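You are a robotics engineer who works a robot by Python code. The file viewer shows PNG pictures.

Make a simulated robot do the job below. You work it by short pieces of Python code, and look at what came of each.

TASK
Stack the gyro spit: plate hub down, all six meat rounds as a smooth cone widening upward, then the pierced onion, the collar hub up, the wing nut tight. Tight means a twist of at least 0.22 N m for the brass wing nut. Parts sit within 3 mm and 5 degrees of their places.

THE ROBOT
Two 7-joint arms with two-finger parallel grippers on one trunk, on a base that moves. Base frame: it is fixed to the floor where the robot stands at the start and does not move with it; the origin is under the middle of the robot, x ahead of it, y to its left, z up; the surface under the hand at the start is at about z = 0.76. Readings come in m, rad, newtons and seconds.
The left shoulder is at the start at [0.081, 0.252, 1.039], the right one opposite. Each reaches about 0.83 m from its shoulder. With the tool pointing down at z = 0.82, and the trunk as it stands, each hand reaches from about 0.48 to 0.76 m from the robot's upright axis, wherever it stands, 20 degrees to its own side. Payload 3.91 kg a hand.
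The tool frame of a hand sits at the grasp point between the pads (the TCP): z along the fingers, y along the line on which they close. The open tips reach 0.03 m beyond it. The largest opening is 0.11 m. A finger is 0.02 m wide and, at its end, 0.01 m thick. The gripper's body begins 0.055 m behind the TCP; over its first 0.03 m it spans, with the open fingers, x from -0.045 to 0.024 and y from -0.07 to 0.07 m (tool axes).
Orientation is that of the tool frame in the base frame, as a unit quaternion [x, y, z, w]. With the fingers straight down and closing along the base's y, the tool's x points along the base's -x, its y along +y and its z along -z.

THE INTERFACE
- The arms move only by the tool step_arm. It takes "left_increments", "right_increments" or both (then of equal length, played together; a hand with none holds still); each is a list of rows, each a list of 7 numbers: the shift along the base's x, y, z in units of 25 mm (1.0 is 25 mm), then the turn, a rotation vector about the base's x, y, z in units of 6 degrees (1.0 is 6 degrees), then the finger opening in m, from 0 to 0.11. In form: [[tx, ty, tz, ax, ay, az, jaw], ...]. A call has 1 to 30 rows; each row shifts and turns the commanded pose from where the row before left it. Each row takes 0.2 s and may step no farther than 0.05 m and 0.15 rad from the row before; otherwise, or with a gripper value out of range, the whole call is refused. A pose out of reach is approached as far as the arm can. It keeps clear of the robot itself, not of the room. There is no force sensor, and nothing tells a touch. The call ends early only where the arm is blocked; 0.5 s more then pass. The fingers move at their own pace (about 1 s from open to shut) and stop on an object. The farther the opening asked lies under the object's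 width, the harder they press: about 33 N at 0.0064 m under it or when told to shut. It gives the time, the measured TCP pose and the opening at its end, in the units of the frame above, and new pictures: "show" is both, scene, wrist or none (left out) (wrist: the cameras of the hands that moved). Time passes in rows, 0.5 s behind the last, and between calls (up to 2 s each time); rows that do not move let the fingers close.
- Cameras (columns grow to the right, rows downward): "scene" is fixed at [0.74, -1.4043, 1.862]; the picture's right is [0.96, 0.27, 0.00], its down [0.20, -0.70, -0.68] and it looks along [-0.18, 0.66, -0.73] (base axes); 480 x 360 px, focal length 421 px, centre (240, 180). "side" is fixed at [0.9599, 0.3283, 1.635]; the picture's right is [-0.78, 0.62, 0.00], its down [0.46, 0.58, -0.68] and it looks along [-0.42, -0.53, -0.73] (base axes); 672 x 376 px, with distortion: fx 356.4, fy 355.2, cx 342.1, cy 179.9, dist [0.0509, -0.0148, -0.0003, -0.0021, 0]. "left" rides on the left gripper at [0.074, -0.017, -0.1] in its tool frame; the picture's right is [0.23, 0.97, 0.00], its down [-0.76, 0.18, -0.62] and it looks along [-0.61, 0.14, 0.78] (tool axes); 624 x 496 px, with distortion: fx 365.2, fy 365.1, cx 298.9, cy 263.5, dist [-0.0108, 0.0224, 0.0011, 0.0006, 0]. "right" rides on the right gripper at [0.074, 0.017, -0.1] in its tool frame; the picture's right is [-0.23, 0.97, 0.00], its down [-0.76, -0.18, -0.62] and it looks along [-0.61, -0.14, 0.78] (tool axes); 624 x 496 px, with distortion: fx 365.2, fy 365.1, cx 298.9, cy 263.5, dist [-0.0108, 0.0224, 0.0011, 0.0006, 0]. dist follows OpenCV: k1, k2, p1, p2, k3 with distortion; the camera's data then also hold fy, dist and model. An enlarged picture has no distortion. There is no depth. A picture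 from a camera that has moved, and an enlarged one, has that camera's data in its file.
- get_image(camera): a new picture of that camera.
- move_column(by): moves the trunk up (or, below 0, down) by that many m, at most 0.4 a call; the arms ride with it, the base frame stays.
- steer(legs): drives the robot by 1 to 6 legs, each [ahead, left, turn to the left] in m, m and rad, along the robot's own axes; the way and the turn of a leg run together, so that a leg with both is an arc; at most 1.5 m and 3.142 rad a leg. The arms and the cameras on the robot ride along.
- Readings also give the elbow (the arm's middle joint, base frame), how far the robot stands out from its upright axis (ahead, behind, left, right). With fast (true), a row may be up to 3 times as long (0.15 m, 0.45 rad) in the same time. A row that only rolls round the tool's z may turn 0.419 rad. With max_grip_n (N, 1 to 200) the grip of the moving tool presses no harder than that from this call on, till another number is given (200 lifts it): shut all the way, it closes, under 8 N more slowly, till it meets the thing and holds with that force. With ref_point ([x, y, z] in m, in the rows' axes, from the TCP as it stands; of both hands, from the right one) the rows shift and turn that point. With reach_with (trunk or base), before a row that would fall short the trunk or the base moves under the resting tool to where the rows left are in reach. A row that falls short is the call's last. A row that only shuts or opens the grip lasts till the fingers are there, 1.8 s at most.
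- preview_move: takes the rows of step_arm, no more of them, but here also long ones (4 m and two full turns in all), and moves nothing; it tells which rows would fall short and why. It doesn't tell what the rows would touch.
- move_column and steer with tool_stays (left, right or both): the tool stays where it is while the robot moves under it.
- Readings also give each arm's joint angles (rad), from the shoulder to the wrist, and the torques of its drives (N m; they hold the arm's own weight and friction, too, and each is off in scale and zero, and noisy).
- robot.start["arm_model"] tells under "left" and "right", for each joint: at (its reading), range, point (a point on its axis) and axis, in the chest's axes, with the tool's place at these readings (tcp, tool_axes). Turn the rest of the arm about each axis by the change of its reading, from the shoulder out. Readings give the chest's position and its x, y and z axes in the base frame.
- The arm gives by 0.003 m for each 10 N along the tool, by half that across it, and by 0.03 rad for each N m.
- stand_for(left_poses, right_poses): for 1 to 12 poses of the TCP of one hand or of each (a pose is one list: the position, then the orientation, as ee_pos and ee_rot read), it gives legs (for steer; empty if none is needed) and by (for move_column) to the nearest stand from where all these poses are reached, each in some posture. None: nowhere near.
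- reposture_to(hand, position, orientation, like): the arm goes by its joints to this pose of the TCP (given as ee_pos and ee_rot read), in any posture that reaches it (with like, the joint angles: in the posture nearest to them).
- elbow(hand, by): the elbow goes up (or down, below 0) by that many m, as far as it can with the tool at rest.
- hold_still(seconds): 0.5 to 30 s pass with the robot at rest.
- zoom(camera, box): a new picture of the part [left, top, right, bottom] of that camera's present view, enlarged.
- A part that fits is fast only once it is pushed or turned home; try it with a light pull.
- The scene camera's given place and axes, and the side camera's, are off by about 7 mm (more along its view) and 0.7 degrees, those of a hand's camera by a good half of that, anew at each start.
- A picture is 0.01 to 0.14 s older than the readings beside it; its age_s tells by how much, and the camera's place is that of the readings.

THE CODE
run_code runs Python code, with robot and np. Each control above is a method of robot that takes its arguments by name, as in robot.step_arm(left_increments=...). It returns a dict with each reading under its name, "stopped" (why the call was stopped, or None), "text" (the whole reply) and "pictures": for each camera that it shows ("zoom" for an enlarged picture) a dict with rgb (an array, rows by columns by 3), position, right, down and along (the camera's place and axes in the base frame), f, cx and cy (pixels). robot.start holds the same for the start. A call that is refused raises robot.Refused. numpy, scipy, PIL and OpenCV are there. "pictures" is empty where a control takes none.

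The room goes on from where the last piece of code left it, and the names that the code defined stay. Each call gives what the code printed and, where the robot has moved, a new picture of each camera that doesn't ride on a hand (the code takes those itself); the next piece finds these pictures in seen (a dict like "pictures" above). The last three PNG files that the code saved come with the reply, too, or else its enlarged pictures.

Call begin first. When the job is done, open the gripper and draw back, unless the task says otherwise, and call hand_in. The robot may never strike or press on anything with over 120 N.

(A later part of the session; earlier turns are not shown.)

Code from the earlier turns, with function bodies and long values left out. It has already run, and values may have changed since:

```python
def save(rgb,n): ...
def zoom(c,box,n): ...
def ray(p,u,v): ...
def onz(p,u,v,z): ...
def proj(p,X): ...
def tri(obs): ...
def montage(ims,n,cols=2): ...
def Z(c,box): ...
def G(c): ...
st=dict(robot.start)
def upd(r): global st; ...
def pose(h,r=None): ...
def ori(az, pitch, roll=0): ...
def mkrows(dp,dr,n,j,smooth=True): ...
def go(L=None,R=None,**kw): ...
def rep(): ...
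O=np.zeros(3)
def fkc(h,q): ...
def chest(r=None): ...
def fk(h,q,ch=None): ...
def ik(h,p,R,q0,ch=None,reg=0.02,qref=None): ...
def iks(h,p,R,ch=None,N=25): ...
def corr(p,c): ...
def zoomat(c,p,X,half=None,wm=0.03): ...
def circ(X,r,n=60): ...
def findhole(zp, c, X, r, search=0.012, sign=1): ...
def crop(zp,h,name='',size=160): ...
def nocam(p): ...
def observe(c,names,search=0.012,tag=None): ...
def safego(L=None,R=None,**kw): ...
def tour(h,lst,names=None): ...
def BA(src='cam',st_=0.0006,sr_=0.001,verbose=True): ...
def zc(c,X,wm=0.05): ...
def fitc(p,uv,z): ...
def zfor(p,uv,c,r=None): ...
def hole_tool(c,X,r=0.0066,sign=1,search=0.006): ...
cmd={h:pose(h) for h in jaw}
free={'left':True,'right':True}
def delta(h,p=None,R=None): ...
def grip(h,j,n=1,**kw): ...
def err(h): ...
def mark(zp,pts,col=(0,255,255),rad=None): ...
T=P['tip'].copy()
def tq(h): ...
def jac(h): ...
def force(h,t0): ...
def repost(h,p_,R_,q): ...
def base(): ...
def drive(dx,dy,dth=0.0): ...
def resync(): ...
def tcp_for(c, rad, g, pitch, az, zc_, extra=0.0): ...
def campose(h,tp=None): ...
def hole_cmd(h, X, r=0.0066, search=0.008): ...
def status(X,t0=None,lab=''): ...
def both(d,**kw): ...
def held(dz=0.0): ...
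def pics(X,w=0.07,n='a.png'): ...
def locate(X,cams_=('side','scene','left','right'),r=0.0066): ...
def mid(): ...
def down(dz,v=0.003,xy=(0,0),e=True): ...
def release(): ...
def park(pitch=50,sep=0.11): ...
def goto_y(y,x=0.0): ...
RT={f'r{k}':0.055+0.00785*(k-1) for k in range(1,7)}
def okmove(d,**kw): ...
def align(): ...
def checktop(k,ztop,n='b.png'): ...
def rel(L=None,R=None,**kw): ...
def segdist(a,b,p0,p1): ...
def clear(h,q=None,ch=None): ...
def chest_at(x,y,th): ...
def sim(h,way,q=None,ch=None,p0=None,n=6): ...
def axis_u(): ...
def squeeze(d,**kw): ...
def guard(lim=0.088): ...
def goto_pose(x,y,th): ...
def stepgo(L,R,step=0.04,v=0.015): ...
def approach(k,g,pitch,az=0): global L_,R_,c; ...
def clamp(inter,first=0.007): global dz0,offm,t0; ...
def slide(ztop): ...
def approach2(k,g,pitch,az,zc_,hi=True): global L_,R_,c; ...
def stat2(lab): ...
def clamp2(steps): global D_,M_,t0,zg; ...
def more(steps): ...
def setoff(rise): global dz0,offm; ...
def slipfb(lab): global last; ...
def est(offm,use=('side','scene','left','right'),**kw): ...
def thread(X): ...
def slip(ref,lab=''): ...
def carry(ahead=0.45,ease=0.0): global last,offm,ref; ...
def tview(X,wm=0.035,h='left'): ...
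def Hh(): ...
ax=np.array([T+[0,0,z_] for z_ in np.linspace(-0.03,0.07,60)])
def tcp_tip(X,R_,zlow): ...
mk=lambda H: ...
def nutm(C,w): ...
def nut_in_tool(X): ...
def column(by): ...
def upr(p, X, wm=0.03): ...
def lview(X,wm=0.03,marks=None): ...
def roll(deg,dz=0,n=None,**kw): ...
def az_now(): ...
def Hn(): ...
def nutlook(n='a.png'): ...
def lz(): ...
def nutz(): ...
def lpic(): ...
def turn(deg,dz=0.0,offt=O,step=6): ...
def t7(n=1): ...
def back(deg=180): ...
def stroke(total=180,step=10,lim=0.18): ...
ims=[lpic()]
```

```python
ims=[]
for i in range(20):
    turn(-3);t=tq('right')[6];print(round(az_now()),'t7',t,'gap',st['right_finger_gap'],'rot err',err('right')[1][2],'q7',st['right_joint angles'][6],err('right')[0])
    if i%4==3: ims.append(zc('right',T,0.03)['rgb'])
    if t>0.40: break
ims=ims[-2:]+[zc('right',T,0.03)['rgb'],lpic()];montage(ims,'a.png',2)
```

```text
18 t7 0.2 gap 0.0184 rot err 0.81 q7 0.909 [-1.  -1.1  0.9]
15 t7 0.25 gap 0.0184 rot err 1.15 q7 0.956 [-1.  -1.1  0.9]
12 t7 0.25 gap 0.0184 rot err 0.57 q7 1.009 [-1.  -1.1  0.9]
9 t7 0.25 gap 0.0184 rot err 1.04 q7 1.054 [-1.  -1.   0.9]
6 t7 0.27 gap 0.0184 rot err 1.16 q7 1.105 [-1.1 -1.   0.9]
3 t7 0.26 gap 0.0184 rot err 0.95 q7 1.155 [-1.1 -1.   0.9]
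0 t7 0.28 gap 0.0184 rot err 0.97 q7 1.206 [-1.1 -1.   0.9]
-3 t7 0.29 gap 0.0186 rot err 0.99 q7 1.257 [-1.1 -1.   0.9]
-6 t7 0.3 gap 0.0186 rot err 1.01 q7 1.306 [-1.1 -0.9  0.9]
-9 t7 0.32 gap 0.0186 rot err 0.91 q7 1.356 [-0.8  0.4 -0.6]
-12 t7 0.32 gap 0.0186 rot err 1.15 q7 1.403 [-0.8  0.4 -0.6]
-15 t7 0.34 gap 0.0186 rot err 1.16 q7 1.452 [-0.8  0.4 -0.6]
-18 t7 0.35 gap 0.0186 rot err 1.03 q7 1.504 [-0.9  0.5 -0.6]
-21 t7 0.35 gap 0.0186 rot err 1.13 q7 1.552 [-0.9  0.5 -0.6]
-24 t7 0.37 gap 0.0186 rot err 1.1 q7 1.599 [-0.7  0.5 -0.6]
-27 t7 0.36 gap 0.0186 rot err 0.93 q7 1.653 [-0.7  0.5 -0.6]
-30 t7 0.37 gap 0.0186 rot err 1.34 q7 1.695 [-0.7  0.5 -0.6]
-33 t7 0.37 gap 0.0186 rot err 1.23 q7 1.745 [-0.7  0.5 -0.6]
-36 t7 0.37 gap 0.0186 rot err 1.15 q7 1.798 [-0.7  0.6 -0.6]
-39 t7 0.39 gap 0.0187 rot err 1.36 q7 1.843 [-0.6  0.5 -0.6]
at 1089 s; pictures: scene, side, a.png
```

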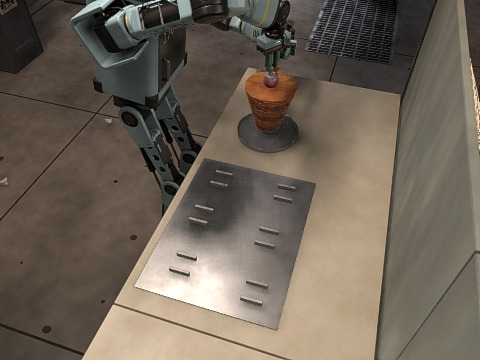

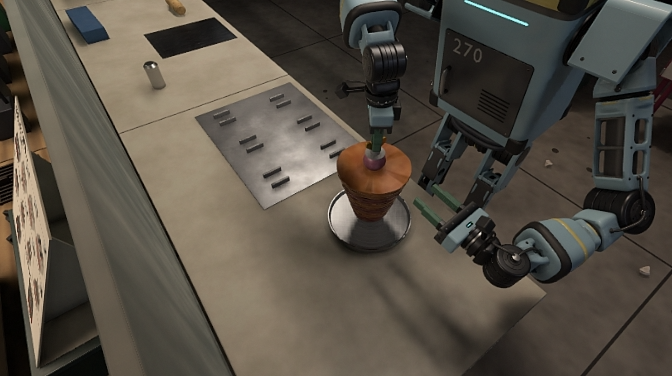

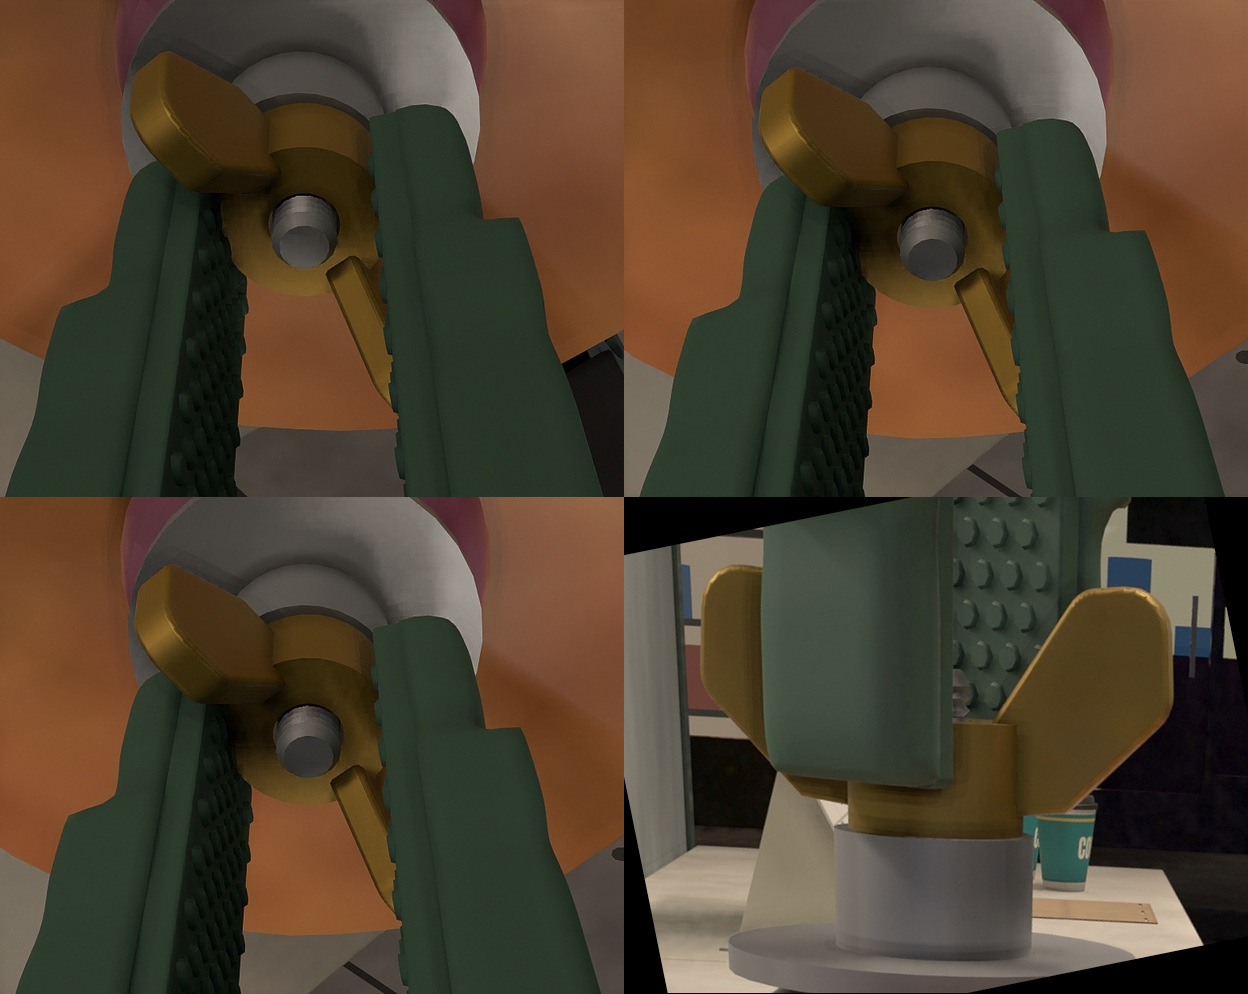

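```python
for i in range(4):
    turn(-3);print(round(az_now()),'t7',tq('right')[6],'gap',st['right_finger_gap'],'rot err',err('right')[1][2])
    if tq('right')[6]>0.44: break
a=lpic()
turn(1.0);print('eased',tq('right')[6])
grip('right',0.078);print('open',st['right_finger_gap'],t7(3));b=lpic()
free['right']=True
rel(R=([0,0,0.06],O),v=0.008)
v=[]
for i in range(4): turn(-2);v.append(tq('right')[6])
print('free-air reading turning the same way',v)
montage([a,b,lpic()],'a.png',3)
```

```text
-42 t7 0.37 gap 0.0187 rot err 1.2
-45 t7 0.29 gap 0.0187 rot err 1.37
-48 t7 0.38 gap 0.0187 rot err 1.14
-51 t7 0.42 gap 0.0187 rot err 1.37
eased 0.08
open 0.0779 0.043
free-air reading turning the same way [np.float64(0.07), np.float64(0.05), np.float64(0.06), np.float64(0.06)]
at 1098 s; pictures: scene, side, a.png
```

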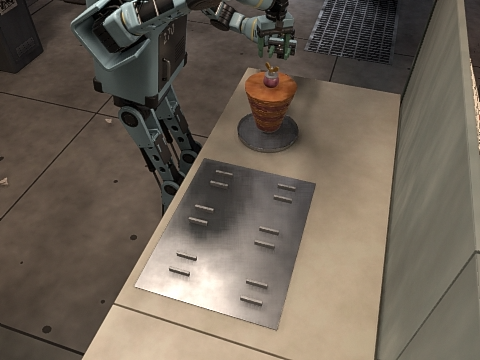

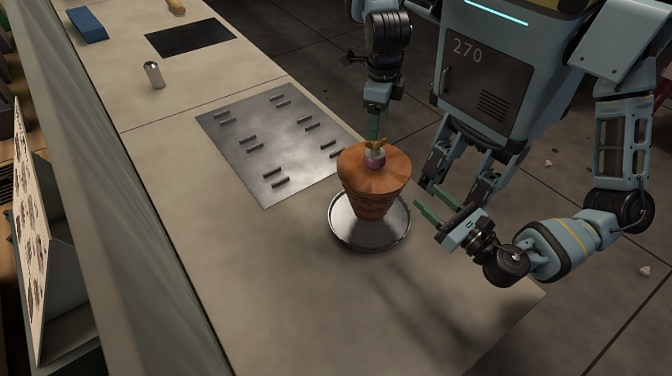

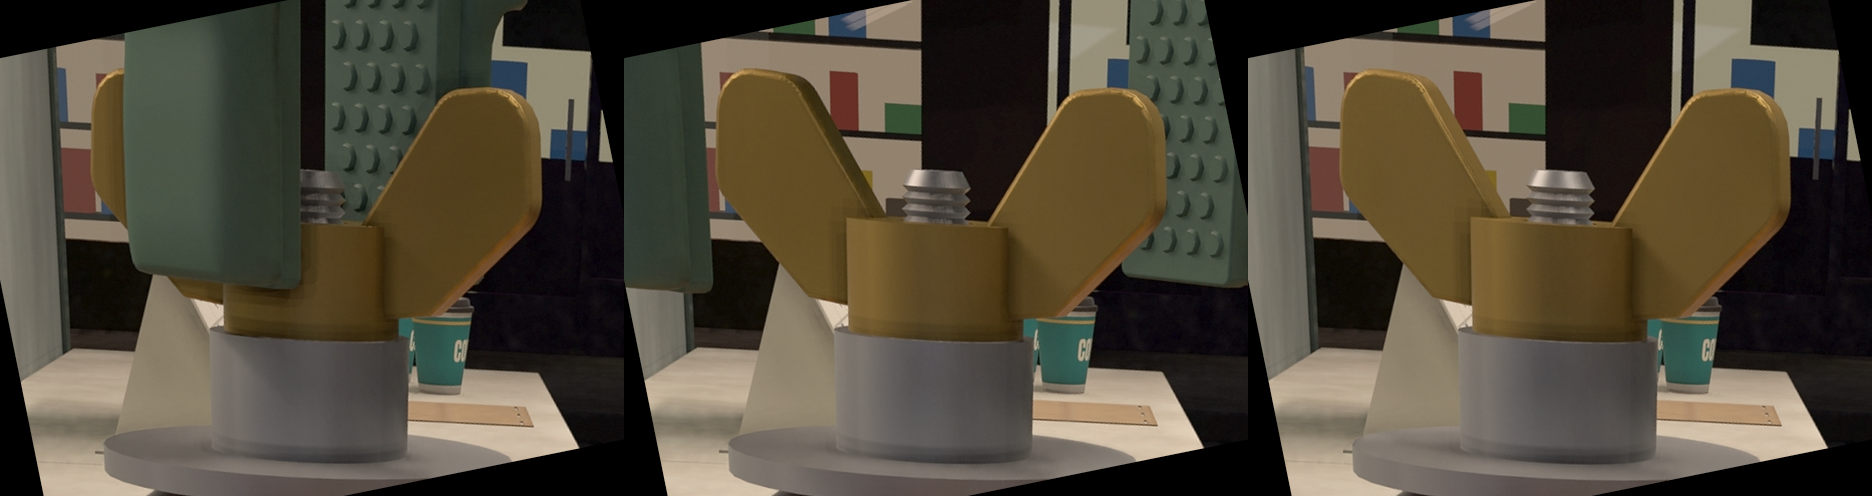

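```python
rel(R=([0,0,0.03],O),v=0.01);roll(90)
safego(R=([0.40,-0.45,1.17],ori(40,75)));grip('right',0.11)
free['left']=True
safego(L=([0.47,0.22,0.93],ori(-86,-5)),v=0.02);grip('left',0.11);print(guard())
tops=[0.8083+0.03*k for k in range(7)]
mm=[circ([T[0],T[1],tops[k]],RT[f'r{k}'],90) for k in range(1,7)]
C=np.array([T[0],T[1],0.92])
a=zc('left',C,0.19);b=zc('scene',C,0.17);c_=zc('side',C,0.15)
d_=zc('left',np.array([T[0],T[1],0.81]),0.07)
montage([a['rgb'],d_['rgb'],b['rgb'],c_['rgb']],'a.png')
e_=zc('scene',np.array([T[0],T[1],1.035]),0.05);f_=zc('side',np.array([T[0],T[1],1.035]),0.05)
top=[circ([T[0],T[1],0.9884],RT['r6'],120),circ([T[0],T[1],1.0372],0.025),ax]
montage([mark(e_,top),mark(f_,top)],'b.png');rep()
```

```text
[0.53  0.478]
left [0.47   0.2204 0.9309] z [ 0.07  -0.994  0.087] x [-0.012  0.087  0.996] gap 0.11 q [0.485, 0.728, -0.33, 0.998, -0.691, 1.677, -1.866] tq [13.29, 13.26, 6.93, 1.85, 0.95, 0.66, 0.05] el [0.1747, 0.3424, 1.0214]
right [ 0.4    -0.4483  1.171 ] z [ 0.196  0.164 -0.967] x [0.742 0.62  0.255] gap 0.1098 q [2.335, 1.356, -1.897, 2.234, -1.344, 1.454, 0.176] tq [8.17, -6.58, 7.09, -1.48, -0.18, -0.2, 0.04] el [0.1441, -0.6921, 1.3066]
t 1110.0 base [0.0542, -0.124, -0.006] chest [0.0419, -0.1228, 1.2575] [0.485, 0.28, 0.582, 0.642]
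at 1110 s; pictures: scene, side, a.png, b.png
```

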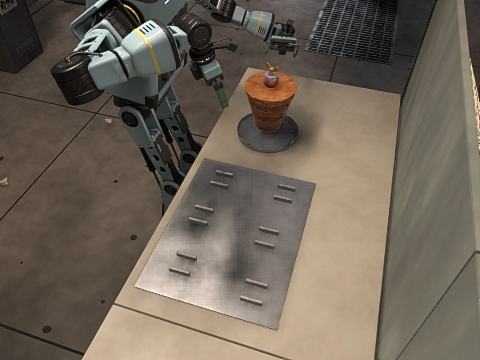

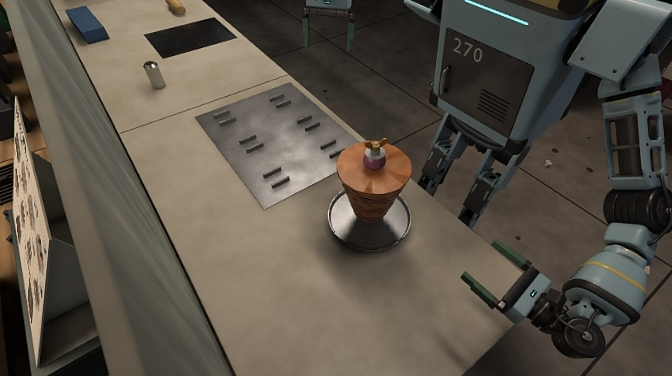

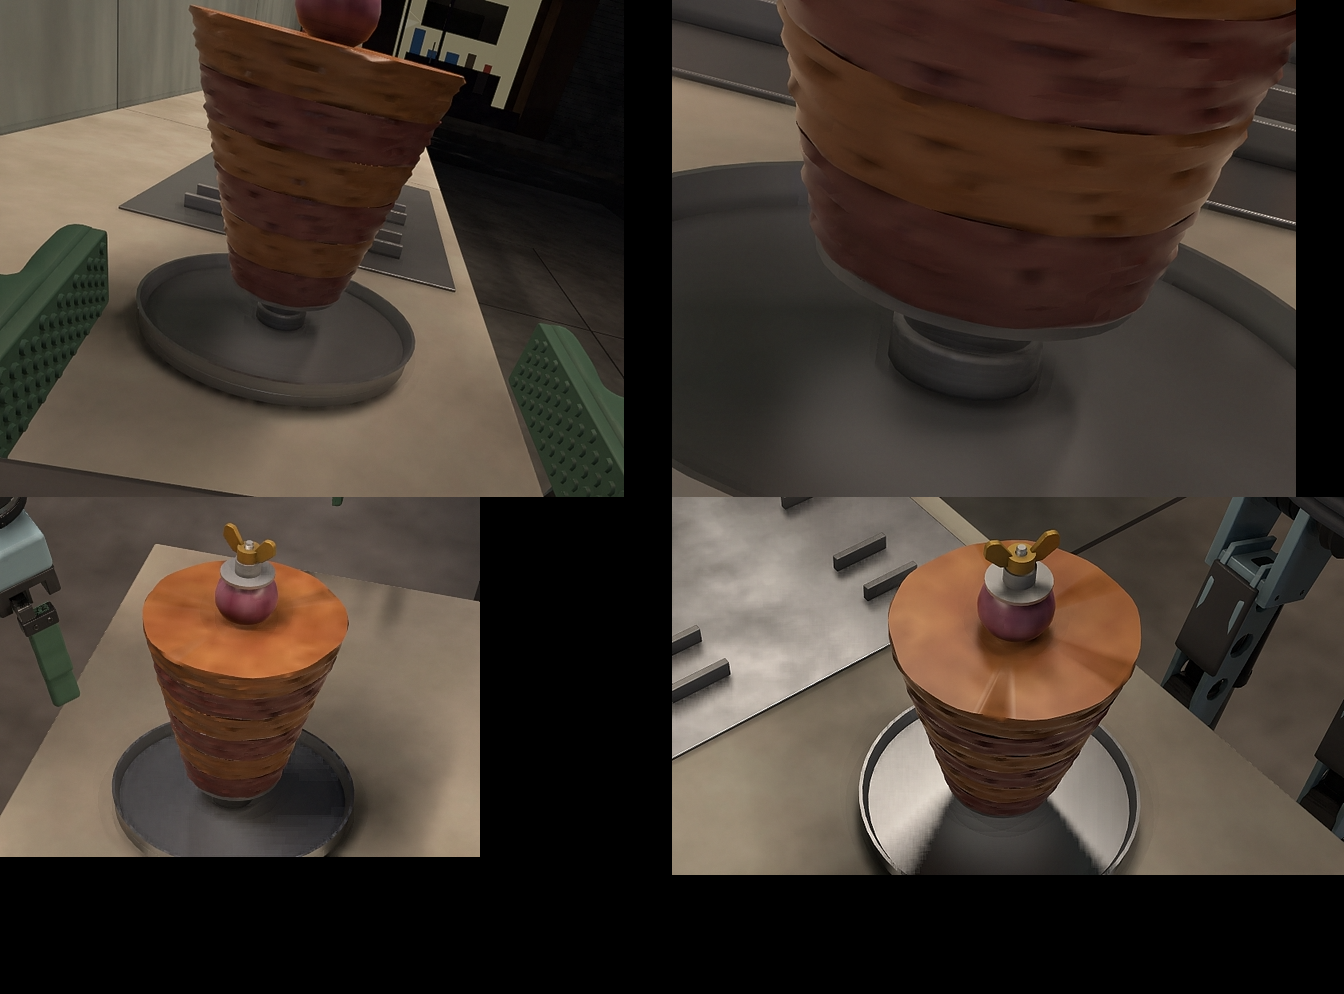

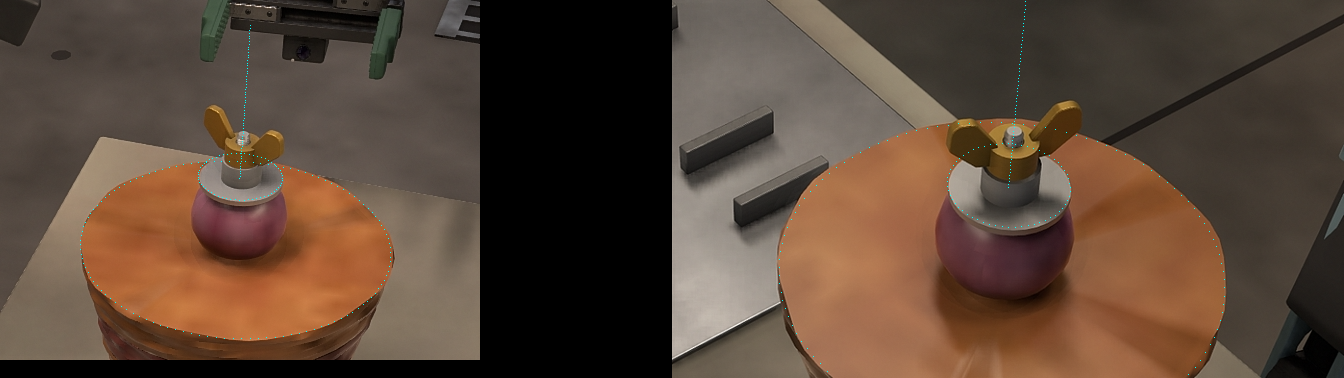

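Request:
hand_in()

```text
Handed in.
```

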